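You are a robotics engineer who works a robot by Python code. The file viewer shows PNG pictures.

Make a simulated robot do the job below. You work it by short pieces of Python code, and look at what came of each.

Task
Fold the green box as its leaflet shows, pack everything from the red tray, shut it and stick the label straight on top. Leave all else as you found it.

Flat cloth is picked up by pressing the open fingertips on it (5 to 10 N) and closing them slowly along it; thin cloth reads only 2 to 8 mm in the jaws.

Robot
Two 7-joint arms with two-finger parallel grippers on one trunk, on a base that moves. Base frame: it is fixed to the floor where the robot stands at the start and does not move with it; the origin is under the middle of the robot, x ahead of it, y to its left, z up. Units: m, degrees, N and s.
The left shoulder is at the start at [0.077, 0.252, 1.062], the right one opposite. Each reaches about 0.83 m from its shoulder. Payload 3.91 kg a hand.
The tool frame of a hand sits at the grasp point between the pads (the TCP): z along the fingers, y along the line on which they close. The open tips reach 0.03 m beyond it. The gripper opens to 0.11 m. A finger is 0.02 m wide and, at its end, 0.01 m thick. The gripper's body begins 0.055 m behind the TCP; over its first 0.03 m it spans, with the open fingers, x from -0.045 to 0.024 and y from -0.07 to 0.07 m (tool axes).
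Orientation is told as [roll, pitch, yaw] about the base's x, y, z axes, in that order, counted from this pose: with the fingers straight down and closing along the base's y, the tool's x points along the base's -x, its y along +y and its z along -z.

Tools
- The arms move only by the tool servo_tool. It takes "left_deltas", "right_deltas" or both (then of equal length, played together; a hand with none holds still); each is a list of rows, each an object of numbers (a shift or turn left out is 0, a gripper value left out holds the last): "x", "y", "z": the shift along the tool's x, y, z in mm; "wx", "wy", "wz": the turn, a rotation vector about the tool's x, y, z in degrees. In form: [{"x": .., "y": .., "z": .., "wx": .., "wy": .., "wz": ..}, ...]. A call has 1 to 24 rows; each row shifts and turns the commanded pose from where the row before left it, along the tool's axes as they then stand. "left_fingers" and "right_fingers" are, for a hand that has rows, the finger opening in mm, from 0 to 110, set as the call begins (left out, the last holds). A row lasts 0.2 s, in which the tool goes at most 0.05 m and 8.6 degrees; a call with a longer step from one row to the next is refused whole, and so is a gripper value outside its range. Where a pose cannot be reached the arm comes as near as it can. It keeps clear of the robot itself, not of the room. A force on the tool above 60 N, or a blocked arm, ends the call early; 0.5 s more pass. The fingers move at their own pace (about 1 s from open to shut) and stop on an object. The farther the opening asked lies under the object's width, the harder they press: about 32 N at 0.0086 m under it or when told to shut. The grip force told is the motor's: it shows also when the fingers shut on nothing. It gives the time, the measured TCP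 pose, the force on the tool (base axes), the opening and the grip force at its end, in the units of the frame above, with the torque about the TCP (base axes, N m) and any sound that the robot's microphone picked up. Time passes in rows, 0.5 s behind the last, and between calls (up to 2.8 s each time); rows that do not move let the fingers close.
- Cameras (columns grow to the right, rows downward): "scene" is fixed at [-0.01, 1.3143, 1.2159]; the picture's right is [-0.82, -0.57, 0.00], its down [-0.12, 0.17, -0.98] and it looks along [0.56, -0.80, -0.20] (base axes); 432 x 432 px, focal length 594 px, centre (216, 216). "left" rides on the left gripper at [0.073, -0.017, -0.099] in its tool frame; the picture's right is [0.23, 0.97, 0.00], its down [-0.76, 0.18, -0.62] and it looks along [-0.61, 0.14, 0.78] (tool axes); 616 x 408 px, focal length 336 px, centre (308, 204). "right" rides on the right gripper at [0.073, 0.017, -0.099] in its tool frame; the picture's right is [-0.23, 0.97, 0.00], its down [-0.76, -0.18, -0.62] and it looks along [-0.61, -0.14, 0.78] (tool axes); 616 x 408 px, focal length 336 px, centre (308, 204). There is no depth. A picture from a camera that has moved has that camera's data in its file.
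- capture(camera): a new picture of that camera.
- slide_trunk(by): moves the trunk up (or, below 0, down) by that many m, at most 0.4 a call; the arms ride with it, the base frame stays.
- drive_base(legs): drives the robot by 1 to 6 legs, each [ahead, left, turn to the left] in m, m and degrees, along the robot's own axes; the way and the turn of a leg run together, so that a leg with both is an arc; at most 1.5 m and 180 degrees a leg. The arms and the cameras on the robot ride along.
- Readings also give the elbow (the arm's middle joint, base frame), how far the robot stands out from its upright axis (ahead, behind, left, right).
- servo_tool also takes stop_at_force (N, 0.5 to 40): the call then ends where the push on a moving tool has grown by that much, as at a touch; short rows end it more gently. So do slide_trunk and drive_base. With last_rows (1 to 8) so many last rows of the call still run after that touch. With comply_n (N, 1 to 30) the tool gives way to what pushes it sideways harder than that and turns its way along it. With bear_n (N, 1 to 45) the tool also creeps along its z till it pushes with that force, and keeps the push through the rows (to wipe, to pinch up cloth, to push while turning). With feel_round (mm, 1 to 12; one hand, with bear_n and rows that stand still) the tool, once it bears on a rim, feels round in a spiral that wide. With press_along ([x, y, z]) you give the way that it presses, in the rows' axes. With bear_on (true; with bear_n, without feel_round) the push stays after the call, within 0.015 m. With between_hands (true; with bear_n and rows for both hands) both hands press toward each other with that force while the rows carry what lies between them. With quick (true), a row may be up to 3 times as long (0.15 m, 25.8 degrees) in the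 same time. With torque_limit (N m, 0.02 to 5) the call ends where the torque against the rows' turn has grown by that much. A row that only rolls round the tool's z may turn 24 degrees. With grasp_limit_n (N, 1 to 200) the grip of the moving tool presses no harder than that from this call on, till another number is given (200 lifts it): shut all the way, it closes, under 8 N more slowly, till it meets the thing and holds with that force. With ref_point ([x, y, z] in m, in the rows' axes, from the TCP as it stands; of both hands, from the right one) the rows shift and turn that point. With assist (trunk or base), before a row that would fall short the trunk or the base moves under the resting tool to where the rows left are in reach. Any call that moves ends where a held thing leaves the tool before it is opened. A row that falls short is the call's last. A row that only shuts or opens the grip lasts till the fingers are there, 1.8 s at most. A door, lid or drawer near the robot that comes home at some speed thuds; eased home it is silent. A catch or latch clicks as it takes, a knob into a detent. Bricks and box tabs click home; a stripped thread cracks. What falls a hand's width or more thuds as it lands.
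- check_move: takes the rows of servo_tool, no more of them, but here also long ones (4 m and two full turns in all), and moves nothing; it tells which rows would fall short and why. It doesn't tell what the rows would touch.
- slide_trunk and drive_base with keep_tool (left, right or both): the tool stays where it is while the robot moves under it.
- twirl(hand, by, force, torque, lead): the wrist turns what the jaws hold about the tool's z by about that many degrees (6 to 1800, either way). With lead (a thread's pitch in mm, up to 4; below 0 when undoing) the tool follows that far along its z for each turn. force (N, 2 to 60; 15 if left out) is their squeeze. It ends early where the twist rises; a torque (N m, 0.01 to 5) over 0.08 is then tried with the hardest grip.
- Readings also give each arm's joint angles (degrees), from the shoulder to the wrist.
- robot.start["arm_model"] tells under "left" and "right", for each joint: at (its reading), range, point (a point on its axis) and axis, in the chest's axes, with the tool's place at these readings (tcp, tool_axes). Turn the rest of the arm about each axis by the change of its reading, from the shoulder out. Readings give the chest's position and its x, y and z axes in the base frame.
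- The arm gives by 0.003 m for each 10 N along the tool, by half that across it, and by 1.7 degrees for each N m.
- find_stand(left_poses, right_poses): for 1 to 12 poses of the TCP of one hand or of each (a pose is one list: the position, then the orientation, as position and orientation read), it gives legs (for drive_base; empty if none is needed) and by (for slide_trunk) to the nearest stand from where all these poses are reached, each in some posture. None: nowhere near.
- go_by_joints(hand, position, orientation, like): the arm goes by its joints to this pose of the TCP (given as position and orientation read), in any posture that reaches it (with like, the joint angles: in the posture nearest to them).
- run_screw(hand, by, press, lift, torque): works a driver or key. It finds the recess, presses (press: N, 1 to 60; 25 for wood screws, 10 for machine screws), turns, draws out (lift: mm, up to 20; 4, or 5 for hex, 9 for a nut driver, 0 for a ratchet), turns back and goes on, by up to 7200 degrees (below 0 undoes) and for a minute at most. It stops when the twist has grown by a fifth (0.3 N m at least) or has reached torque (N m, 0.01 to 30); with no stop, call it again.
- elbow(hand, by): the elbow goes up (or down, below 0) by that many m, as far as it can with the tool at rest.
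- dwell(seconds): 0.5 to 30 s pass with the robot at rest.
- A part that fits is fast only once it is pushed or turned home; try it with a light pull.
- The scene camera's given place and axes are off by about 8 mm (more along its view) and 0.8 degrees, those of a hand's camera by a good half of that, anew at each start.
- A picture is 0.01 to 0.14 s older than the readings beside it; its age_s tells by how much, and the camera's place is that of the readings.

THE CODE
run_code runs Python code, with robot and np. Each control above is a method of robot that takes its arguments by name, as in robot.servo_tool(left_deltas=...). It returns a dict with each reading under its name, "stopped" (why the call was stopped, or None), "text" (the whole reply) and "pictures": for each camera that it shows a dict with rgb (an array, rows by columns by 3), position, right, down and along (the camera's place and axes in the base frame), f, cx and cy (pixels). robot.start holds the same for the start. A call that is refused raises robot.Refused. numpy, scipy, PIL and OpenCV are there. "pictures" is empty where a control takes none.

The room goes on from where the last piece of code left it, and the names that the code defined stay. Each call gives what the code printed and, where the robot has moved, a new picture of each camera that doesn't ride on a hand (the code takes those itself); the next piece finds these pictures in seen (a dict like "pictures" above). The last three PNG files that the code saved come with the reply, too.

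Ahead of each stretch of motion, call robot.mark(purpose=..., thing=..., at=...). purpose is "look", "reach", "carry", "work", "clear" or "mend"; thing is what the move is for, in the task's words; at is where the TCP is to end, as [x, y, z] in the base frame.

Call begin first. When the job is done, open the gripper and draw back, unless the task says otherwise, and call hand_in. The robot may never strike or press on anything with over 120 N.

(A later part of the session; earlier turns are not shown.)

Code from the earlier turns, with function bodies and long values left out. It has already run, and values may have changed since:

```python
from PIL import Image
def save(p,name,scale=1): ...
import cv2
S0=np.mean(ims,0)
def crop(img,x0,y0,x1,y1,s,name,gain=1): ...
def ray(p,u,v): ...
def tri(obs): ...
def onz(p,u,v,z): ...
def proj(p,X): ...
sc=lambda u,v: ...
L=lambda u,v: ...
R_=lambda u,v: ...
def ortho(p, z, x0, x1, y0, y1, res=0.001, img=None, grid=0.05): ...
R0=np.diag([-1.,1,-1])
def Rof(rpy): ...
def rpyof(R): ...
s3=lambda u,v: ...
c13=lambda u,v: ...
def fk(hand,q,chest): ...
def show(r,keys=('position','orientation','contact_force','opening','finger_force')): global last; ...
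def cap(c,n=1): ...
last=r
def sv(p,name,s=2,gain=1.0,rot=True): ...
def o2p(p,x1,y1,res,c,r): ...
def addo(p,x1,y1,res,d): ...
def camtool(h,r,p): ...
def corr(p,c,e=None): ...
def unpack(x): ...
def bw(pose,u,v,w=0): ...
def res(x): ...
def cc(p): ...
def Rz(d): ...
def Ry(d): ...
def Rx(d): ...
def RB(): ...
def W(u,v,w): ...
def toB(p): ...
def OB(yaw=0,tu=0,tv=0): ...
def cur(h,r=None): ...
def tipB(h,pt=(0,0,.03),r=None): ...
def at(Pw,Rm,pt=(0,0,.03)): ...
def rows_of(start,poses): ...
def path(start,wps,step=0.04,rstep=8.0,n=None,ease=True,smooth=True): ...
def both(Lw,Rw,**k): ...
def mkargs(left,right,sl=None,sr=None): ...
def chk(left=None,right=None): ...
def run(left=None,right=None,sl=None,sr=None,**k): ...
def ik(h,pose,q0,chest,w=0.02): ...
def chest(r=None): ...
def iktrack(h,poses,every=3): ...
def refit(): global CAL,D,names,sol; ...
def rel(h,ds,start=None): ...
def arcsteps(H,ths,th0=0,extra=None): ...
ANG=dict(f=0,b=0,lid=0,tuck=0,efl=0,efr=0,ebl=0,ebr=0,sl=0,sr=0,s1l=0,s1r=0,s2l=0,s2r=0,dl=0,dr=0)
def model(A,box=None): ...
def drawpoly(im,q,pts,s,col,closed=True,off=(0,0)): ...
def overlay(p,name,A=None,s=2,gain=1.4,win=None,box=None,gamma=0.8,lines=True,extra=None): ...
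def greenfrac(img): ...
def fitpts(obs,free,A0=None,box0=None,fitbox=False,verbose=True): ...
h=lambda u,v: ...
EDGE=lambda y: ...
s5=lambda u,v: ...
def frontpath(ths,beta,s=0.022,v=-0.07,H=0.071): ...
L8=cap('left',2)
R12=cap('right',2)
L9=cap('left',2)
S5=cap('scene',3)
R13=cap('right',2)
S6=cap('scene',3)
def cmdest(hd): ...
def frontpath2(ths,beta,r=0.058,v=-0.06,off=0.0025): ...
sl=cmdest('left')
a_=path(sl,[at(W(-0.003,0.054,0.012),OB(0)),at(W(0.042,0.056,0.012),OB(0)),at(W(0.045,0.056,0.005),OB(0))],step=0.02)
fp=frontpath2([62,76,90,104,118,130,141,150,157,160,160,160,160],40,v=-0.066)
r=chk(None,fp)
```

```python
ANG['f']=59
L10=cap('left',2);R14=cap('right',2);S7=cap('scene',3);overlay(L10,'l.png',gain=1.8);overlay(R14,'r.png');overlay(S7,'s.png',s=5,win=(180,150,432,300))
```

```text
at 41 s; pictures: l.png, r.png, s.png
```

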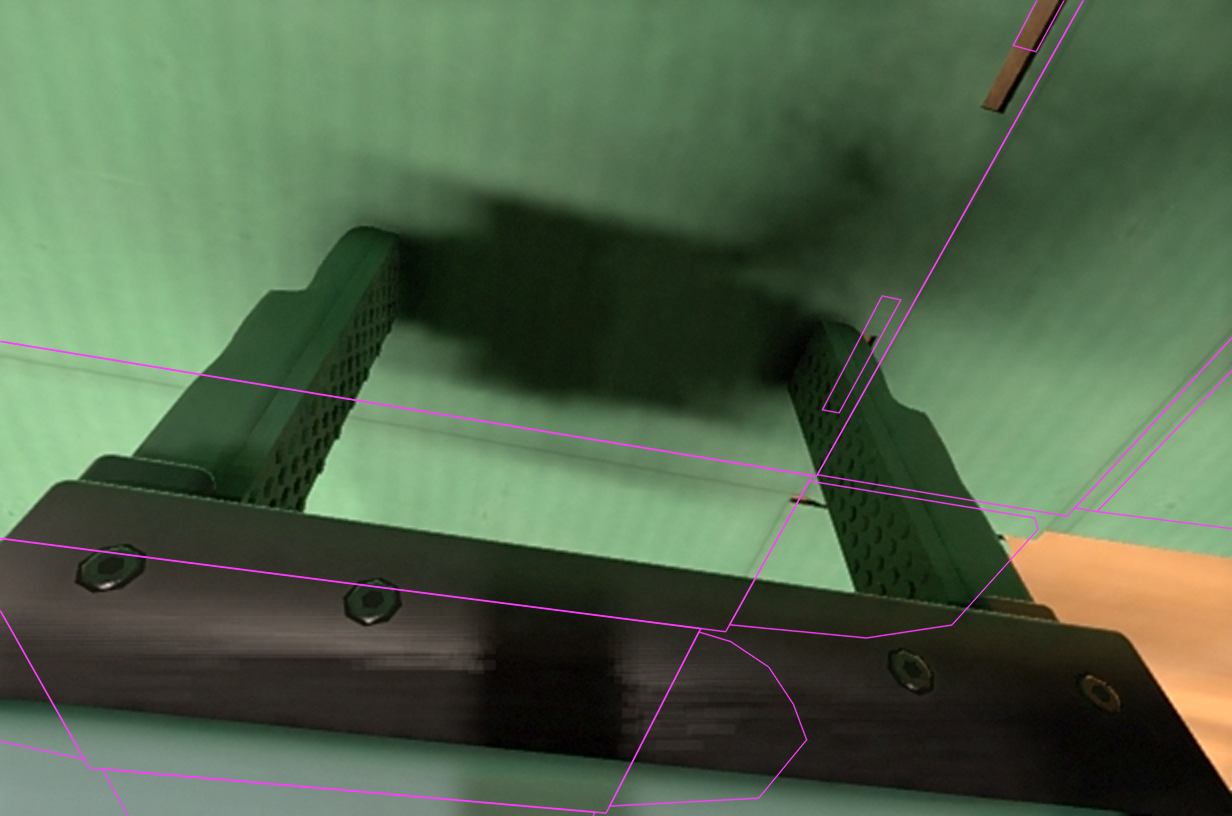

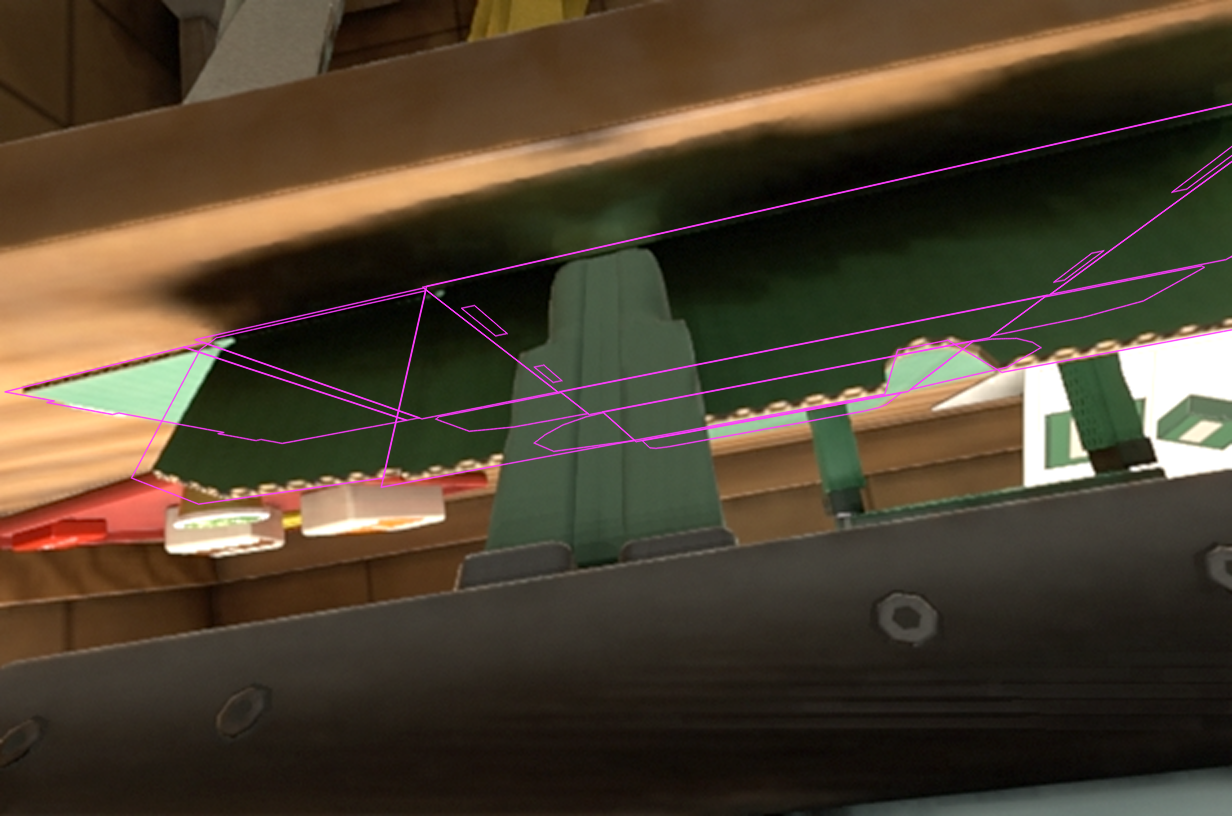

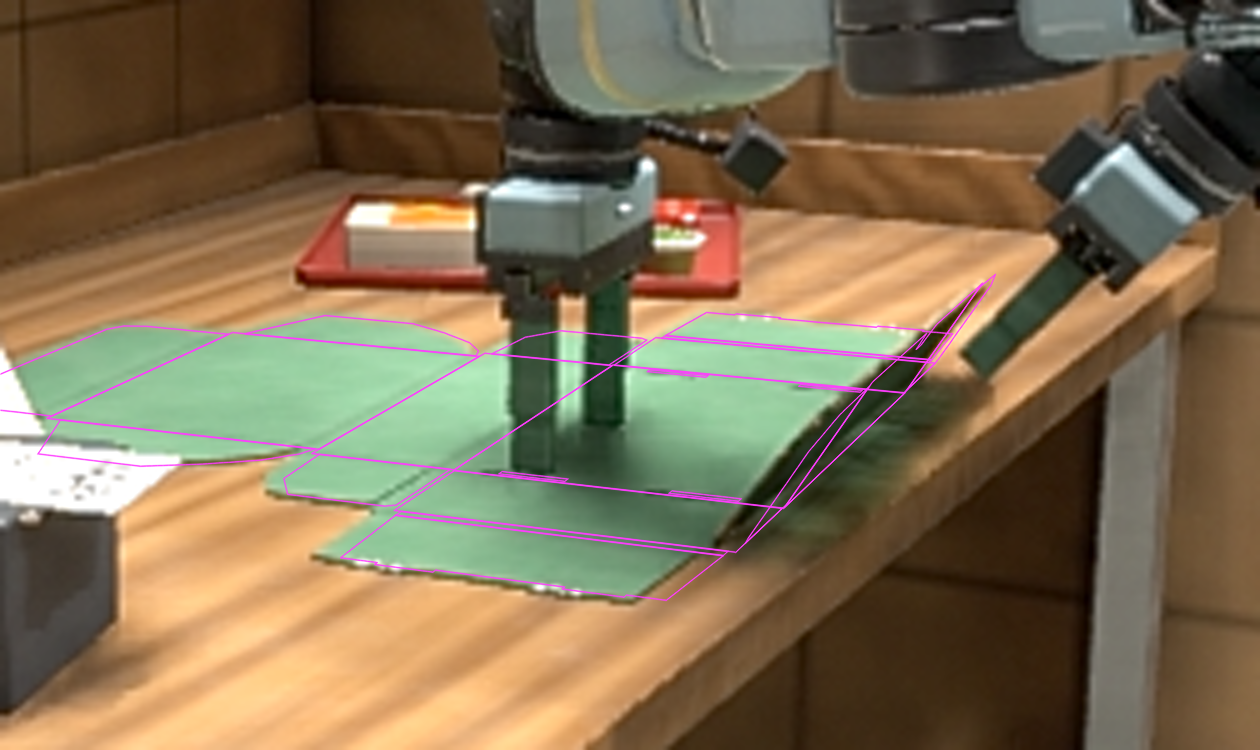

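```python
A,b=fitpts([(L10,'base',0,h(790,498)),(L10,'slot-11',(0),h(1004,112)),(S7,'s2l',1,s5(311,556)),(S7,'s2l',10,s5(638,601)),(R14,'s2r',10,h(22,390)),(R14,'base',2,h(440,293)),(R14,'f',5,h(886,394)),(R14,'f',2,h(1000,368))],['f'],fitbox=True)
BOX=b;ANG.update(A);print(tipB('left'), model(ANG)[0]['dl'][4:6])
fp=frontpath2([60,74,88,102,116,130,141,150,157,160,160,160,160],40,v=-0.066)
robot.mark(purpose='work',thing='front wall of the green box',at=list(map(float,fp[-1][0])))
r=run(right=fp)
print(r['right_mean force'],r['right_ft_torque'],r['left_mean force'])
R15=cap('right',2);L11=cap('left',2);S8=cap('scene',3);overlay(R15,'r.png',dict(ANG,f=160));overlay(L11,'l.png',dict(ANG,f=160),gain=1.8);overlay(S8,'s.png',dict(ANG,f=160),s=5,win=(180,150,432,300))
```

```text
{'f': np.float64(56.7)} box [0.6064 0.0256 0.1426 0.8497] 8.169307707864288 res [ 3.8  2.   0.6  0.4  0.6 -0.5 -0.6 -0.8 -0.9  1.7 -1.8  0.3  0.3 -1.8 -0.8  1. ]
[0.0327 0.0557 0.0036] [[0.7937 0.2274 0.8512]
 [0.8481 0.2352 0.8512]]
t 43.7 stopped None
  left [0.6332, 0.0867, 0.8825] [0.0, 0.0, 9.2] [0.6, 2.8, 28.1] 0.0898 0.1 q [104.5, 6.9, -89.5, 46.5, -96.3, 83.1, -130.6] elb [0.3833, 0.2628, 1.1107]
  right [0.5669, -0.0459, 0.9051] [-0.1, -39.9, 8.5] [-13.3, -5.6, 11.1] 0.0 24.6 q [108.6, 21.9, -103.5, 100.9, -139.0, 67.8, -94.8] elb [0.3689, -0.3502, 1.1284]
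   ["right joints allow a turn about the tool's z of: [300.0, -110.0]"]
   right err mm [-3.1  0.8  6. ] deg [-0.1  0.1  0.3] tipB [-0.03   -0.0652  0.0324] F_B [-14.   -3.7  11.1]
[-13.86, -5.15, 12.47] [-0.14, 0.23, -0.03] [1.48, 2.07, 29.12]
at 44 s; pictures: scene, r.png, l.png, s.png
```

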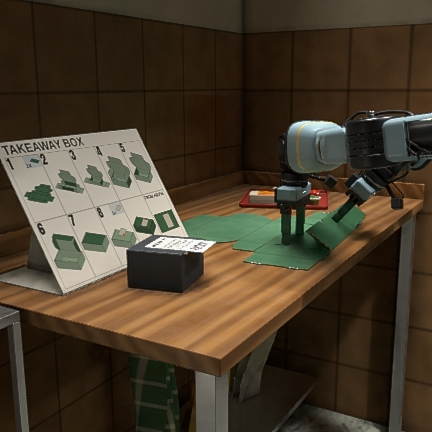

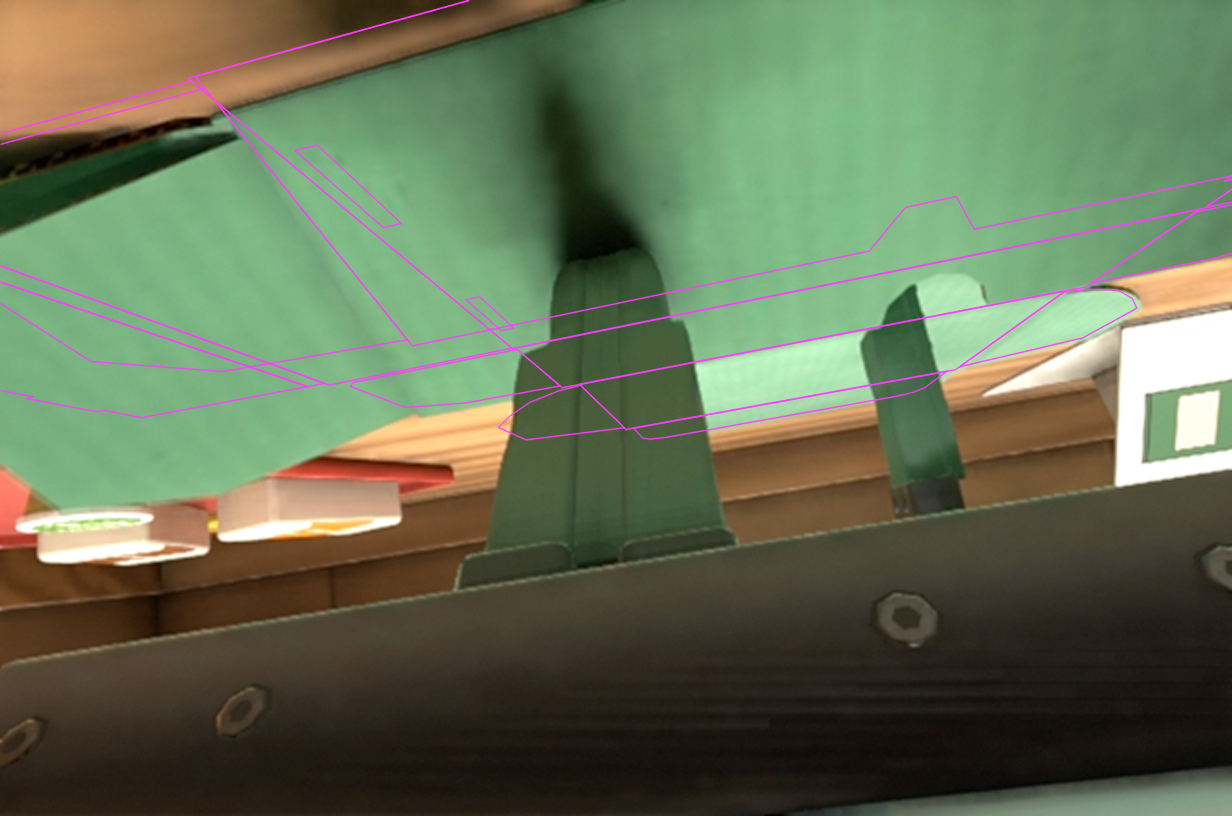

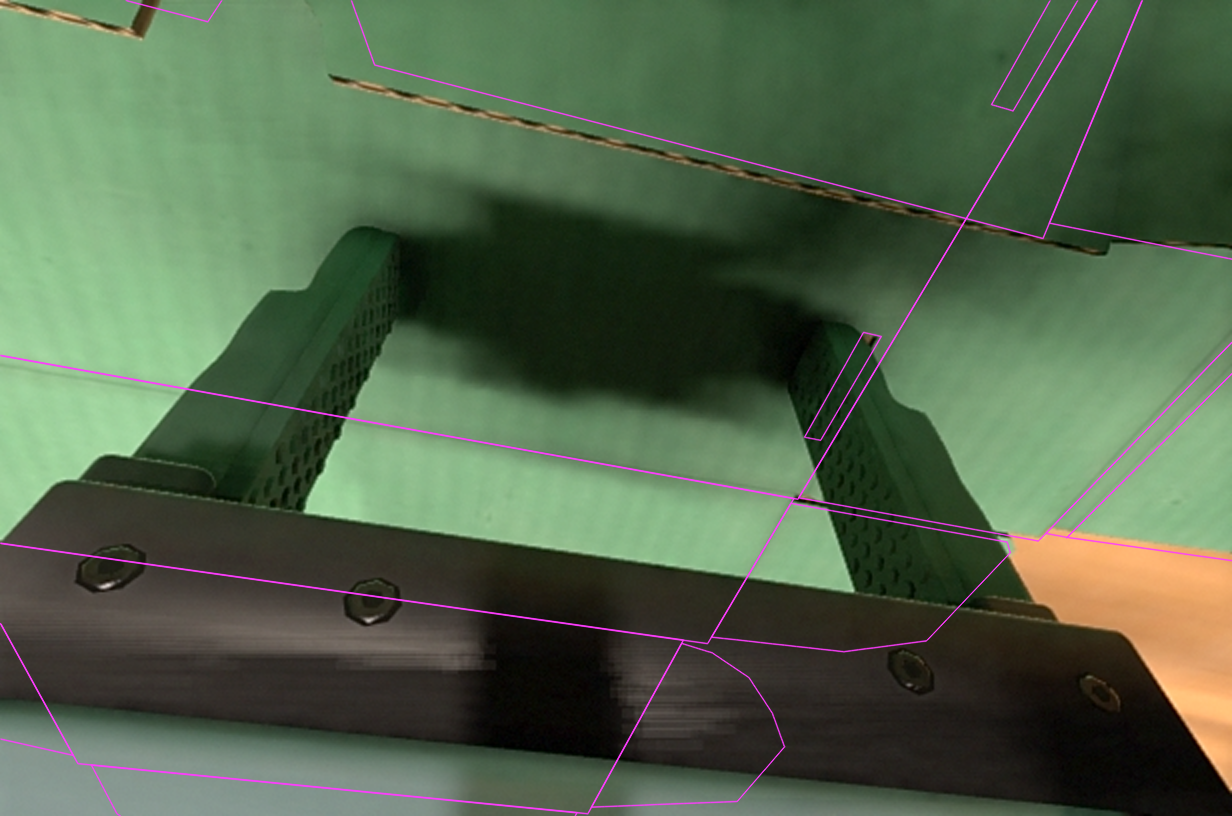

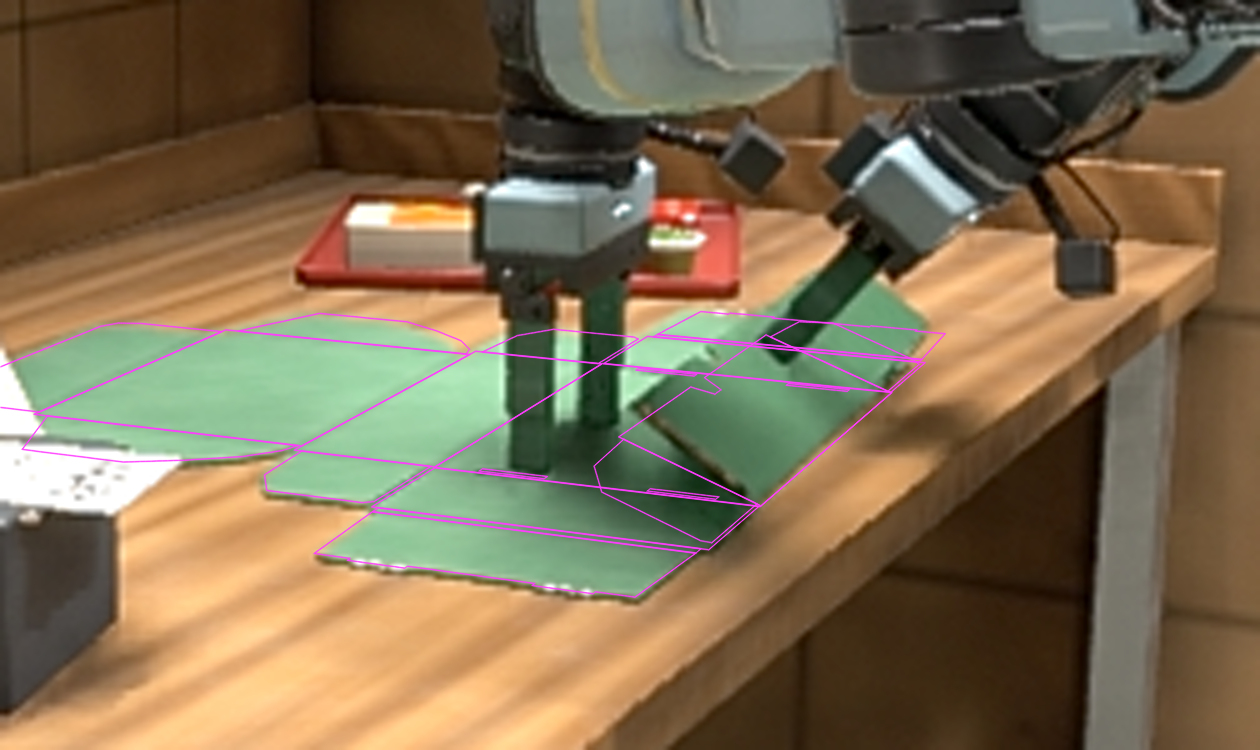

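```python
A,b=fitpts([(L11,'base',0,h(793,499)),(L11,'f',1,h(1107,254)),(L11,'f',2,h(330,78)),(L11,'f',5,h(141,39)),(R15,'base',2,h(212,120)),(R15,'f',6,h(418,414)),(R15,'efr',4,h(200,499)),(S8,'s2l',1,s5(314,557)),(S8,'s2l',10,s5(640,601))],['f','efr'],dict(ANG,f=150,efr=-15),fitbox=True)
BOX=b
sr=cmdest('right')
fp=frontpath2([148,135,120,106,94,84,76],40,v=-0.066)
robot.mark(purpose='clear',thing='front wall of the green box',at=list(map(float,fp[-1][0])))
r=run(right=fp+[fp[-1]]*2,sr=sr)
print(r['right_mean force'])
R16=cap('right',2);L12=cap('left',2);S9=cap('scene',3);overlay(R16,'r.png',dict(ANG,f=88));overlay(S9,'s.png',dict(ANG,f=88),s=5,win=(180,150,432,300))
```

```text
{'f': np.float64(146.4), 'efr': np.float64(-27.8)} box [0.6128 0.0259 0.1682 0.8497] 9.637917268839429 res [ 2.1  4.6 -0.5  0.3  0.2 -0.1 -2.8 -2.9  3.4 -0.1 -0.4 -2.8  7.3 -0.1  0.1 -0.5 -0.3 -1.1]
t 46.3 stopped None
  left [0.6334, 0.0867, 0.8825] [-0.1, 0.2, 9.3] [-3.3, 1.0, 29.9] 0.0898 0.0 q [104.6, 7.0, -89.5, 46.7, -96.1, 83.3, -130.4] elb [0.3844, 0.2633, 1.1105]
  right [0.5038, -0.0608, 0.921] [-0.3, -40.1, 9.4] [0.9, 0.0, -0.2] 0.0 24.6 q [109.9, 27.2, -103.6, 116.8, -141.4, 75.5, -88.7] elb [0.362, -0.3795, 1.136]
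   ["right joints allow a turn about the tool's z of: [300.0, -120.0]"]
   right err mm [-0.6 -1.2 -2.4] deg [-0.2 -0.1 -0.4] tipB [-0.1027 -0.0674  0.0484] F_B [ 0.9 -0.2 -0.2]
[-0.21, 0.12, 0.0]
at 46 s; pictures: scene, r.png, s.png
```

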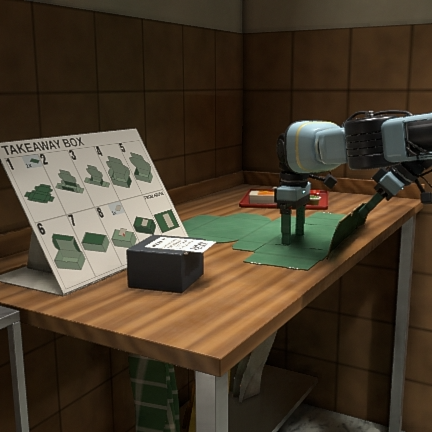

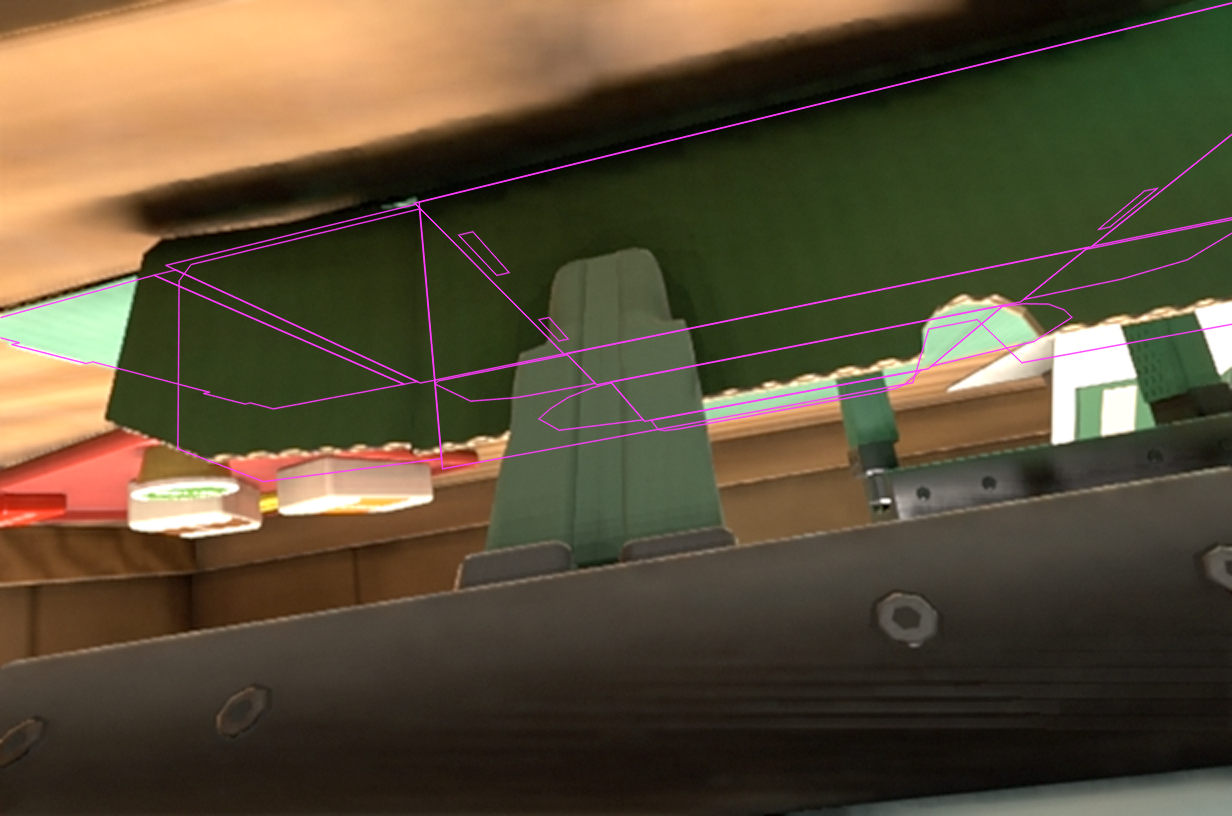

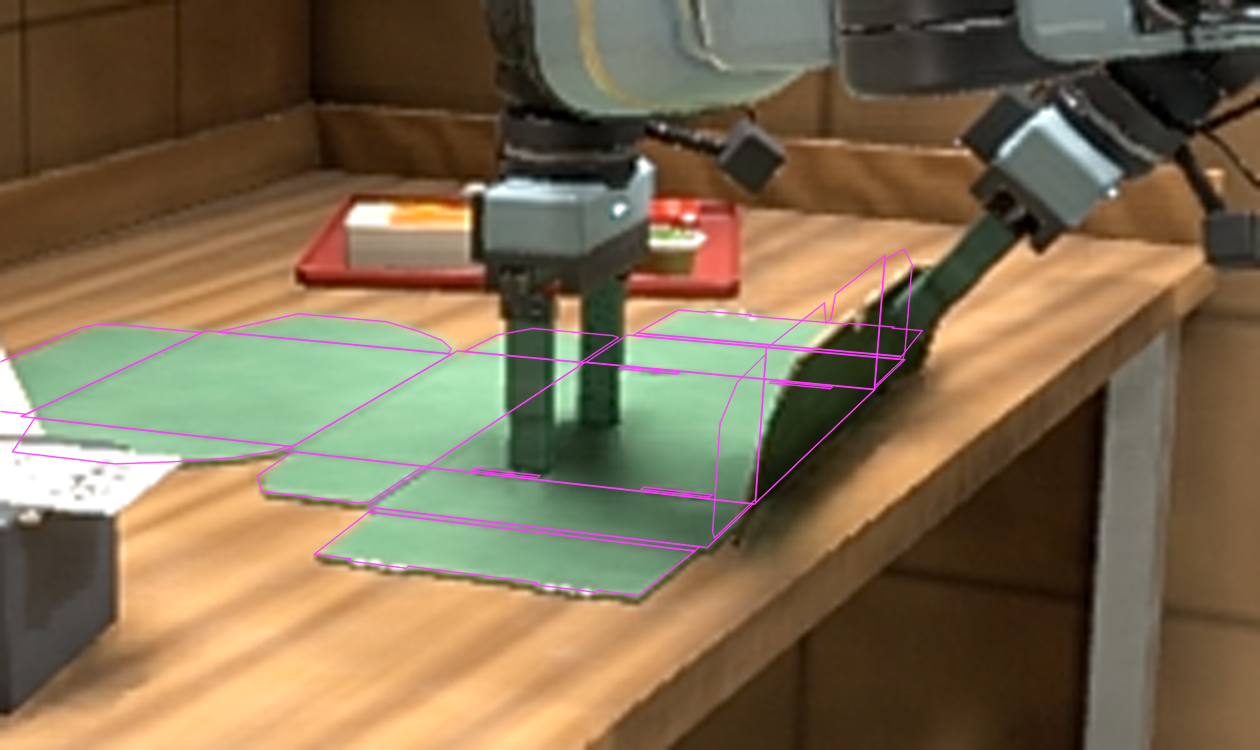

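```python
A,b=fitpts([(R16,'base',2,h(416,203)),(R16,'f',6,h(413,452)),(R16,'efr',4,h(216,460)),(R16,'efr',3,h(105,419)),(R16,'efr',1,h(160,240)),(R16,'f',5,h(921,357)),(R16,'f',2,h(1054,331)),(S9,'s2l',1,s5(314,557)),(S9,'s2l',10,s5(640,601)),(S9,'efl',1,s5(739,545))],['f','efr','efl'],dict(ANG,f=76,efr=-15,efl=-15),fitbox=True)
ANG.update(A)
overlay(R16,'r.png',A,box=b)
print(model(A,b)[0]['dl'])
a=S0[110:300,0:220];b_=S9['rgb'][110:300,0:220]
Image.fromarray(np.clip(128+(b_-a)*3,0,255).astype(np.uint8)).resize((220*5,190*5)).save('a.png')
```

```text
{'f': np.float64(76.3), 'efr': np.float64(-8.8), 'efl': np.float64(-8.0)} box [0.6123 0.0262 0.1709 0.8497] 9.792445896871978 res [-0.4 -0.1  0.3  0.9 -7.1 -0.7  0.2  0.2  1.2 -0.3  4.8 -0.3 -0.9  1.2  0.5 -0.4  0.2 -1.  -0.1  0.2]
[[0.7439 0.1602 0.8512]
 [0.7449 0.1725 0.8512]
 [0.7536 0.1923 0.8512]
 [0.7722 0.2138 0.8512]
 [0.7939 0.2332 0.8512]
 [0.8481 0.2425 0.8512]
 [0.8804 0.1838 0.8512]]
at 46 s; pictures: r.png, a.png
```

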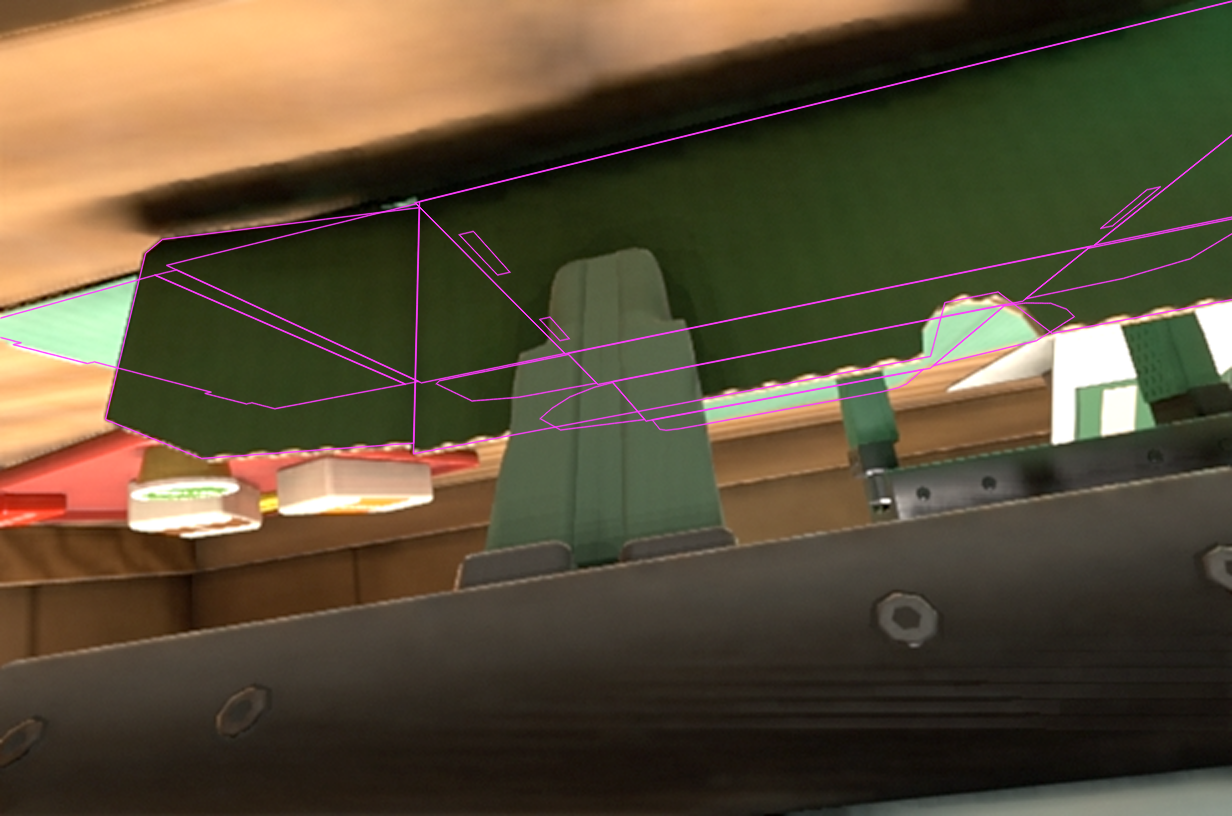

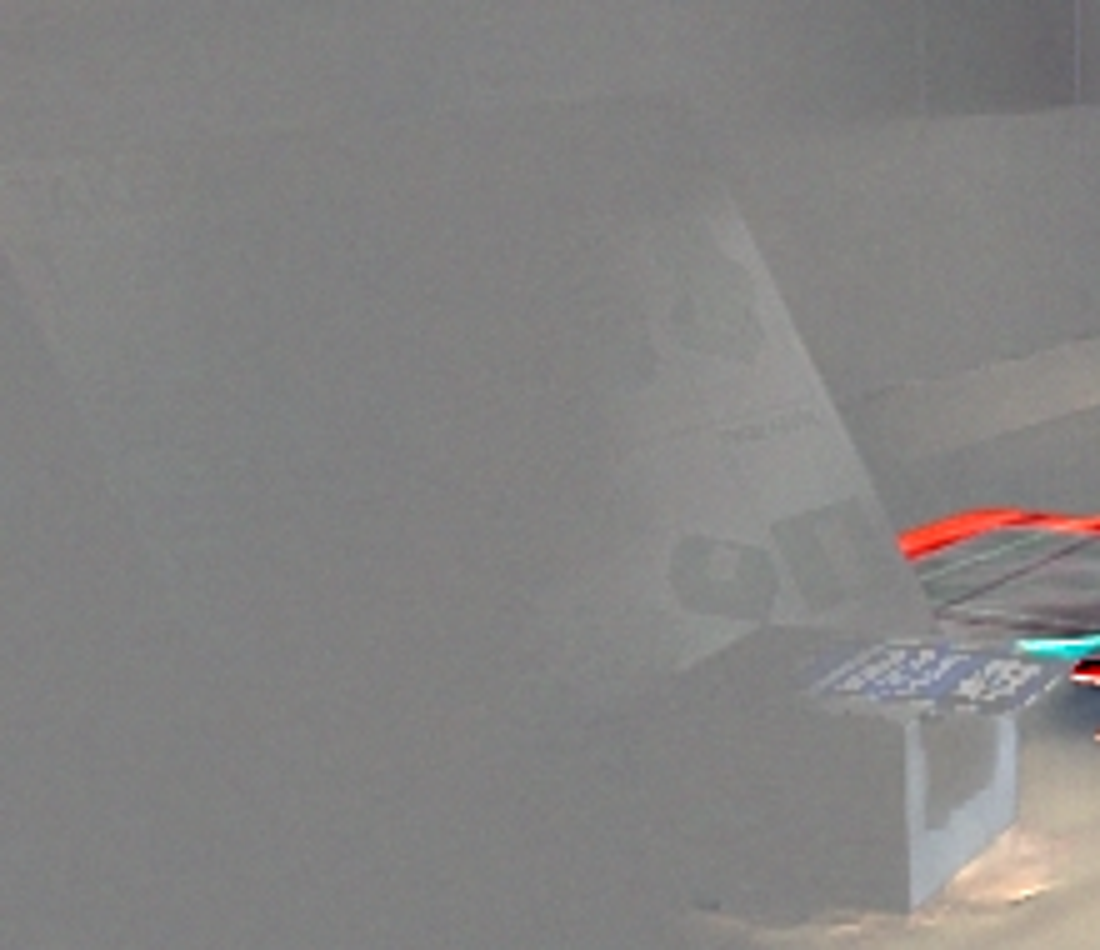

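```python
BOX=b.copy()
def boxpts(x0,x1,y0,y1,z0,z1,d=0.006):
    g=[np.linspace(a,b_,max(2,int(np.ceil((b_-a)/d))+1)) for a,b_ in [(x0,x1),(y0,y1),(z0,z1)]]
    X=np.stack(np.meshgrid(*g,indexing='ij'),-1).reshape(-1,3)
    m=(np.isin(X[:,0],[x0,x1])|np.isin(X[:,1],[y0,y1])|np.isin(X[:,2],[z0,z1]));return X[m]
def handparts(hd,g=0.0):
    s=-1 if hd=='left' else 1;g=g/2
    return {'f+':(-.01,.01,g,g+.0105,0,.03),'f-':(-.01,.01,-g-.0105,-g,0,.03),'F+':(-.0105,.0105,g,g+.015,-.055,0),'F-':(-.0105,.0105,-g-.015,-g,-.055,0),
            'body':(-.025,.025,-.07,.07,-.108,-.055),'knob':(-.045,-.025,-.03,.03,-.108,-.065),'neck':(-.035,.035,-.035,.035,-.14,-.108),
            'cam':(.055,.098,s*.017-.018,s*.017+.018,-.125,-.085),'strut':(.03,.08,s*.01-.01,s*.01+.01,-.145,-.11),'wrist':(-.056,.056,-.056,.056,-.25,-.135)}
def panelpts(poly,fr,d=0.003):
    from matplotlib.path import Path
    o,e,s,n=fr;q=np.stack([(poly-o)@e,(poly-o)@s],1)
    g=np.stack(np.meshgrid(np.arange(q[:,0].min(),q[:,0].max(),d),np.arange(q[:,1].min(),q[:,1].max(),d)),-1).reshape(-1,2)
    ins=np.array([cv2.pointPolygonTest(np.float32(q*1000),(float(a*1000),float(c*1000)),False)>=0 for a,c in g]);g=g[ins]
    ed=np.vstack([np.linspace(q[i],q[(i+1)%len(q)],max(2,int(np.linalg.norm(q[i]-q[(i+1)%len(q)])/0.002))) for i in range(len(q))])
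    return np.vstack([g,ed])
_PP={}
def cloud(A,box=None):
    M,F=model(A,box);out={}
    for k in F:
        if k not in _PP:
            o,e,s,n=F[k];poly=M[k];q=np.stack([(poly-o)@e,(poly-o)@s],1);d=0.004
            g=np.stack(np.meshgrid(np.arange(q[:,0].min(),q[:,0].max(),d),np.arange(q[:,1].min(),q[:,1].max(),d)),-1).reshape(-1,2)
            ins=np.array([cv2.pointPolygonTest(np.float32(q*1000),(float(a*1000),float(c*1000)),False)>=0 for a,c in g]);g=g[ins]
            ed=np.vstack([np.linspace(q[i],q[(i+1)%len(q)],max(2,int(np.linalg.norm(q[i]-q[(i+1)%len(q)])/0.002))) for i in range(len(q))])
            _PP[k]=np.vstack([g,ed])
        o,e,s,n=F[k];out[k]=o+_PP[k][:,:1]*e+_PP[k][:,1:]*s
    return out
def sdbox(X,bx):
    c=np.array([bx[0]+bx[1],bx[2]+bx[3],bx[4]+bx[5]])/2;hh=np.array([bx[1]-bx[0],bx[3]-bx[2],bx[5]-bx[4]])/2
    q=np.abs(X-c)-hh;return np.linalg.norm(np.maximum(q,0),axis=1)+np.minimum(q.max(1),0)
ZT=0.8497
def cyl(c,r,z0,z1): return np.array([[c[0]+r*np.cos(t)*k,c[1]+r*np.sin(t)*k,z] for t in np.linspace(0,6.28,24) for z in (z0,z1) for k in (0.5,1)])
ENV={'cup':cyl((0.778,-0.308),0.027,ZT,ZT+0.036),'block':boxpts(0.60,0.76,0.42,0.57,ZT,ZT+0.072,0.01),
     'tray':np.vstack([np.linspace([0.72,-0.285,ZT+.016],[0.955,-0.168,ZT+.016],40),np.linspace([0.72,-0.285,ZT+.016],[0.85,-0.55,ZT+.016],40)]),
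     'sand':boxpts(0.84,0.97,-0.41,-0.21,ZT,ZT+.045,0.01)}
def clear(hd,pose,g,cl,thr=0.008,skip=()):
    p,Rm=pose;out=[]
    for pn,bx in handparts(hd,g).items():
        for k,X in list(cl.items())+list(ENV.items()):
            if k in skip: continue
            Xt=(X-p)@Rm
            d=(np.linalg.norm(Xt-[0,0,-.19],axis=1)-0.066).min() if pn=='wrist' else sdbox(Xt,bx).min()
            if d<thr: out.append('%s/%s %.0f'%(pn,k,d*1000))
        C=np.array([[x,y,z] for x in bx[:2] for y in bx[2:4] for z in bx[4:]])@Rm.T+p
        if pn=='wrist': C=(p+Rm@[0,0,-.19]-[0,0,.066])[None]
        on=C[:,0]>EDGE(C[:,1])-0.003
        if on.any() and (C[on,2]-ZT).min()<thr: out.append('%s/table %.0f'%(pn,(C[on,2]-ZT).min()*1000))
    return out
def side_R(eps,gam): return RB()@Rz(gam)@Rx(90-eps)@Rz(-90)@R0
def backpose(th,eps,gam,r=0.056,v=-0.098,gap=0.002):
    Rm=side_R(eps,gam);t=np.radians(th);Rb=RB()
    e=Rb@[np.cos(t),0,np.sin(t)];n=Rb@[-np.sin(t),0,np.cos(t)]
    cs=np.array([[x,y,.03] for x in(-.01,.01) for y in(-.009,.009)])@Rm.T
    k=(cs@n);wgt=np.exp((k-k.max())/0.002);c=(cs*wgt[:,None]).sum(0)/wgt.sum();c=c+n*(k.max()-c@n)
    tgt=W(0.078,v,0.0015)+e*r-n*gap
    return (tgt-c,Rm)
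BOXnow=BOX.copy()
BOX=np.array([EDGE(0.055)+0.038,0.058,np.radians(5),ZT])
ch2=(np.array(last['chest position'])+[0.15,0,0],last['chest axes'])
q=np.array([100,40,-100,80,-90,90,0.])
for th,eps,gam in [(35,18,12),(45,14,15),(60,10,15),(75,10,12),(90,10,10),(105,14,10),(120,20,10),(135,28,10),(146,33,10)]:
    ps=backpose(th,eps,gam);A=dict(ANG,b=th,lid=-6*np.cos(np.radians(th)) if th<108 else 108-th)
    q,e,er,el=ik('right',ps,q,ch2)
    print(th,np.round(toB(ps[0]+ps[1]@[0,0,.03]),3),np.round(q),round(e,4),np.round(el,2),clear('right',ps,0,cloud(A)))
for tu in (15,20,25):
    ps=at(W(-0.022,0.01,0.002),OB(0,tu),(0.01,0,0.03))
    print(tu,ik('left',ps,np.array(last['left_joint angles']),ch2),[clear('left',ps,0.09,cloud(dict(ANG,b=146,lid=l)),skip=('base',)) for l in (-35,-45,-55)])
BOXt=BOX.copy();BOX=BOXnow.copy()
```

```text
35 [ 0.134 -0.099  0.022] [ 72.  25. -55.  69. -57.  75. -87.] 0.0 [ 0.44 -0.37  0.97] ['f+/b 4', 'f+/ebr 5', 'f+/lid 6', 'f+/dr 5', 'f-/b -1', 'f-/ebr -1', 'f-/lid 6', 'f-/dr 5', 'F+/b 6', 'F+/ebr 6', 'F+/dr 4', 'F-/b 6', 'F-/ebr -5', 'F-/dr 5', 'body/ebr 1', 'body/dr -3']
45 [ 0.128 -0.098  0.03 ] [ 72.  24. -54.  66. -54.  79. -90.] 0.0 [ 0.44 -0.36  0.97] ['f-/b 1', 'f-/ebr 1', 'F-/b 8', 'F-/ebr -1', 'body/ebr 0']
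60 [ 0.117 -0.097  0.039] [ 69.  25. -52.  69. -52.  79. -90.] 0.0 [ 0.43 -0.37  0.96] ['f-/b 1', 'f-/ebr 4', 'F-/ebr 1', 'body/ebr -1']
75 [ 0.104 -0.098  0.046] [ 66.  28. -52.  77. -52.  73. -87.] 0.0 [ 0.42 -0.39  0.95] ['f-/b 1', 'f-/ebr 4', 'F-/ebr 1', 'body/ebr -2']
90 [ 0.089 -0.097  0.056] [ 64.  32. -51.  85. -53.  69. -84.] 0.0 [ 0.4  -0.41  0.95] ['f-/b 1', 'f-/ebr 4', 'f-/lid 6', 'F-/ebr 1', 'body/ebr -3']
105 [ 0.074 -0.095  0.064] [ 65.  35. -52.  91. -56.  66. -78.] 0.0 [ 0.4  -0.42  0.96] ['f-/b 1', 'f-/ebr 5', 'f-/lid 5', 'f-/dr 8', 'F-/ebr 3', 'F-/dr 7', 'body/ebr 5']
120 [ 0.06  -0.093  0.06 ] [ 67.  37. -55.  97. -61.  63. -72.] 0.0 [ 0.4  -0.43  0.97] ['f-/b 1', 'f-/ebr 7', 'f-/lid 8', 'F-/ebr 6', 'body/dr 5']
135 [ 0.048 -0.092  0.051] [ 70.  39. -59. 103. -69.  62. -64.] 0.0 [ 0.41 -0.44  0.99] ['f-/b 1', 'body/dr -6']
146 [ 0.041 -0.091  0.043] [ 71.  40. -61. 105. -74.  62. -59.] 0.0 [ 0.41 -0.44  0.99] ['f+/b 7', 'f-/b 2', 'body/dr -11']
15 (array([  94.0388,   25.2067,  -92.5302,  131.1789, -124.8111,   98.7679,  -70.4754]), np.float64(1.0966211527916595e-05), np.float64(0.0017695353327699965), array([0.4978, 0.365 , 1.0584])) [['f+/table 2', 'f-/table 2', 'body/lid 3', 'knob/lid -6', 'neck/lid -10', 'neck/tuck 6', 'wrist/lid -16', 'wrist/tuck -47'], ['f+/table 2', 'f-/table 2', 'knob/lid -1', 'wrist/lid -0', 'wrist/tuck -14'], ['f+/table 2', 'f-/table 2']]
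20 (array([  92.2846,   24.2033,  -93.3231,  133.4052, -131.247 ,  102.4834,  -68.6427]), np.float64(1.123158039120627e-05), np.float64(0.0018237300556031167), array([0.496 , 0.3596, 1.0483])) [['f+/table 2', 'f-/table 2', 'knob/lid -6', 'neck/lid 4', 'neck/tuck 4', 'wrist/lid -5', 'wrist/tuck -28'], ['f+/table 2', 'f-/table 2', 'knob/lid 7', 'wrist/tuck 5'], ['f+/table 2', 'f-/table 2']]
25 (array([  90.6006,   23.0691,  -94.6777,  135.2584, -137.8538,  106.2256,  -67.2404]), np.float64(1.149764503622313e-05), np.float64(0.001873254500902861), array([0.494 , 0.3533, 1.0383])) [['f+/table 2', 'f-/table 2', 'knob/lid 3', 'wrist/tuck -9'], ['f+/table 2', 'f-/table 2'], ['f+/table 2', 'f-/table 2']]
at 46 s; pictures: none, as the robot has not moved
```

```python
def cmdest(hd,cz=0.00055,cl=0.0003):
    p,Rm=cur(hd);F=np.array(last.get(hd+'_mean force',last[hd+'_contact_force']))
    if np.linalg.norm(F)<1.5: return (p,Rm)
    return (p-F*[cl,cl,cz],Rm)
def both2(Lw,Rw,sl,sr,**k):
    n=None
    for i in range(6):
        a=path(sl,Lw,n=n,**k);b=path(sr,Rw,n=n,**k)
        if len(a)==len(b): break
        n=max(len(a),len(b))
    return a,b
sl=cmdest('left');sr=cur('right');tl=tipB('left');print(tl)
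Rside=Rz(5-np.degrees(BOX[2]))@side_R(28,15)
Lw=[at(W(tl[0],tl[1],0.018),OB(0)),at(W(0.0,0.03,0.03),OB(0)),at(W(-0.058,0.0,0.012),OB(0))]
Rw=[at(W(-0.125,-0.13,0.085),OB(-25,30,15)),at([0.52,-0.20,0.97],Rside)]
a=path(sl,Lw[:1],n=4)+path(Lw[0],Lw[1:],n=11);b_=path(sr,Rw,n=15)
print(len(a),len(b_))
r=robot.check_move(**mkargs(a,b_,sl,sr));print(r['text'])
cl=cloud(ANG)
for i,(pa,pb) in enumerate(zip(a,b_)): print(i,clear('right',pb,0,cl),clear('left',pa,0.09,cl,skip=('base',)))
iktrack('right',b_,4)
```

```text
[0.031  0.056  0.0028]
15 16
every row is in reach
0 ['f+/f 5', 'f-/f 6'] ['f+/table -9', 'f-/table -9']
1 ['f+/f 8'] ['f+/table 2', 'f-/table 2']
2 [] []
3 [] []
4 [] []
5 [] []
6 [] []
7 [] []
8 [] []
9 [] []
10 [] []
11 [] []
12 [] []
13 [] []
14 [] []
0 [ 110.   30. -102.  118. -139.   74.  -88.] 0.0 0.0 [ 0.35 -0.39  1.14]
4 [ 108.   47.  -91.  120. -119.   62.  -81.] 0.0 0.0 [ 0.3  -0.48  1.14]
8 [105.  52. -84. 105. -80.  65. -93.] 0.0 0.0 [ 0.28 -0.5   1.14]
12 [100.  50. -79.  84. -52.  78. -96.] 0.0 0.0 [ 0.28 -0.49  1.12]
15 [ 97.  46. -77.  69. -39.  86. -92.] 0.0 0.0 [ 0.29 -0.47  1.1 ]
at 46 s; pictures: scene
```

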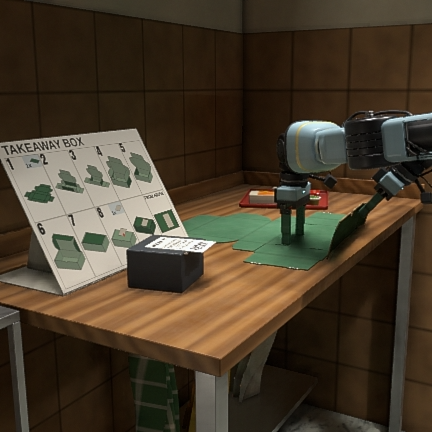

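```python
robot.mark(purpose='reach',thing='green box',at=list(map(float,a[-1][0])))
r=run(a,b_,sl=sl,sr=sr);print(r['stands out'])
L13=cap('left',2);R17=cap('right',2);overlay(L13,'l.png',gain=1.6);overlay(R17,'r.png',gain=1.2)
```

```text
t 50.7 stopped None
  left [0.553, 0.0175, 0.8919] [0.0, 0.5, 9.1] [-0.3, 0.8, -0.1] 0.0899 0.0 q [104.7, 9.1, -90.4, 70.3, -97.4, 85.3, -109.1] elb [0.383, 0.2765, 1.1135]
  right [0.5306, -0.2241, 0.9839] [0.4, 62.1, -69.6] [0.3, -0.5, -0.5] 0.0 25.0 q [97.6, 46.3, -78.6, 70.1, -38.1, 85.7, -92.7] elb [0.2936, -0.4701, 1.1016]
   ["left joints allow a turn about the tool's z of: [60.0, -300.0]", "right joints allow a turn about the tool's z of: [290.0, -90.0]"]
   left err mm [-1.9  1.5  0.2] deg [-0.1  0.5 -0.7] tipB [-0.0602  0.0015  0.0122] F_B [-0.2  0.8 -0.1]
   right err mm [ 1.7  0.5 -0.2] deg [ 0.2 -0.1  0. ] tipB [-0.1278 -0.2066  0.1202] F_B [ 0.2 -0.5 -0.5]
[0.643, 0.28, 0.341, 0.541]
at 51 s; pictures: scene, l.png, r.png
```

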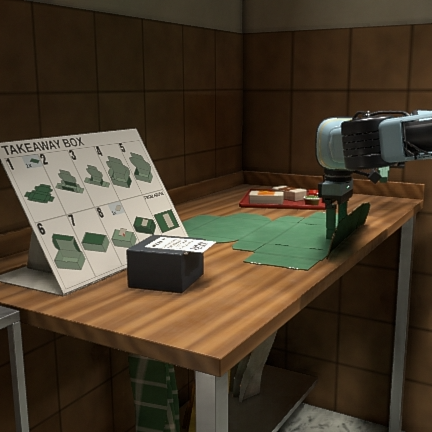

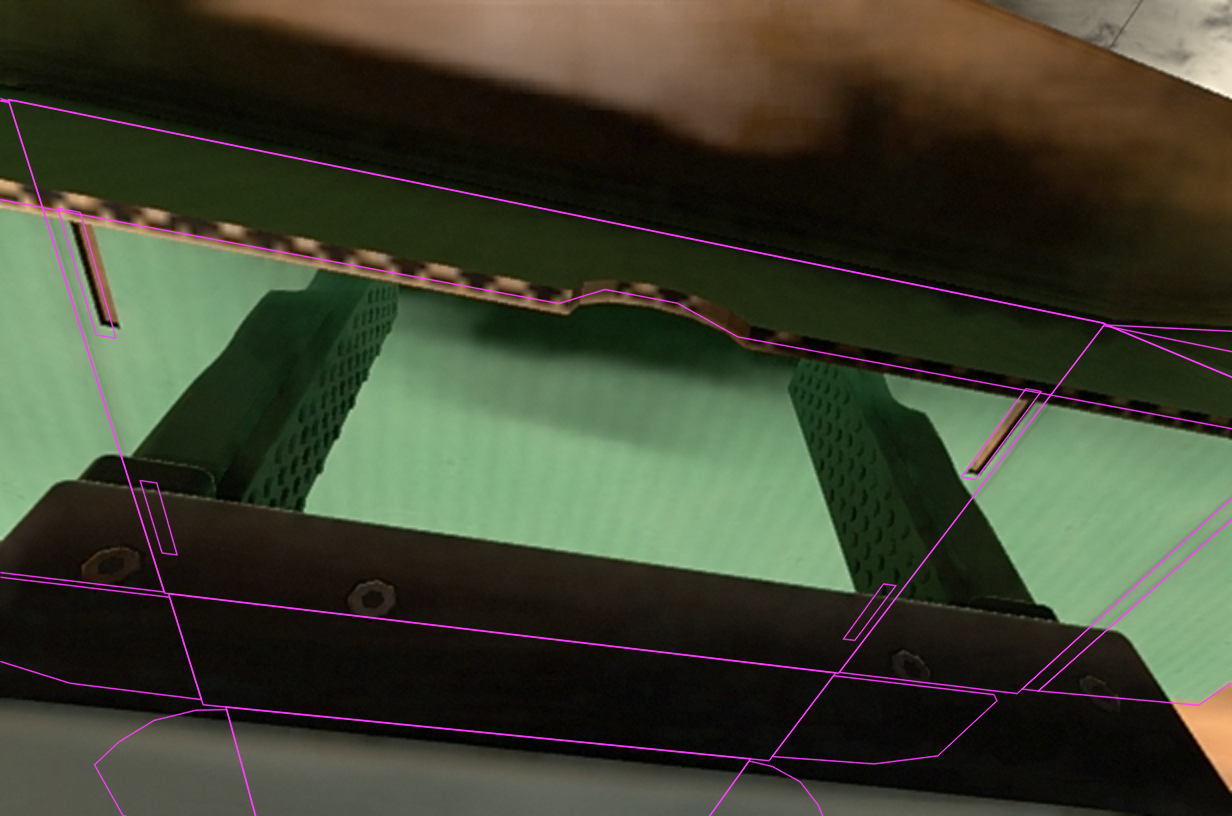

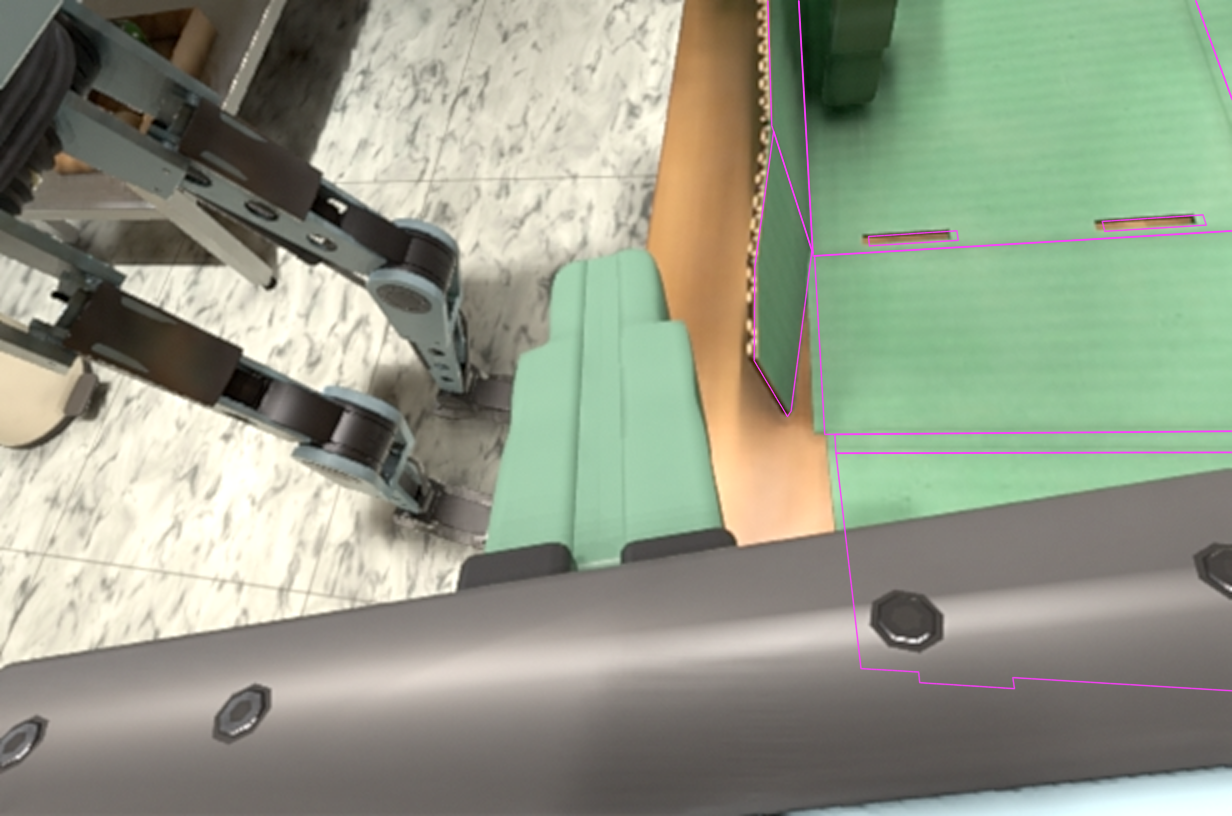

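```python
BOX[:2]+=(RB()@[-0.0015,0,0])[:2]
w1=at(W(-0.064,0.001,0.003),OB(0));w2=at(W(-0.0695,0.001,0.002),OB(0))
BOXnow=BOX.copy();BOX=BOXt.copy()
w3=at(W(-0.0705,0.001,0.002),OB(0));BOX=BOXnow.copy()
a=path(cur('left'),[w1],n=2,ease=False)+[w2]+path(w2,[w3],step=0.012)
robot.mark(purpose='carry',thing='green box',at=list(map(float,w3[0])))
r=run(left=a,bear_n=2.5)
BOX=BOXt.copy();print(tipB('left'))
L14=cap('left',2);R18=cap('right',2);S10=cap('scene',3);overlay(L14,'l.png',gain=1.6);overlay(R18,'r.png',gain=1.2);overlay(S10,'s.png',s=5,win=(180,150,432,300))
```

```text
t 53.9 stopped None
  left [0.4394, 0.0531, 0.8822] [-0.1, -0.1, 4.9] [1.7, -1.4, 4.1] 0.0898 0.0 q [102.8, 22.9, -93.0, 104.0, -101.8, 85.3, -92.9] elb [0.367, 0.3536, 1.1024]
  right [0.5305, -0.2242, 0.9838] [0.4, 62.1, -69.6] [-0.9, -0.2, -0.5] 0.0 24.9 q [97.6, 46.3, -78.6, 70.1, -38.1, 85.7, -92.7] elb [0.2936, -0.4701, 1.1016]
   ["left joints allow a turn about the tool's z of: [80.0, -270.0]"]
   left err mm [0.1 0.2 0.5] deg [-0.1 -0.1 -0.1] tipB [-0.1643  0.0559  0.0025] F_B [ 1.4 -1.7  4.1]
[-0.0704  0.0012  0.0025]
at 54 s; pictures: scene, l.png, r.png, s.png
```

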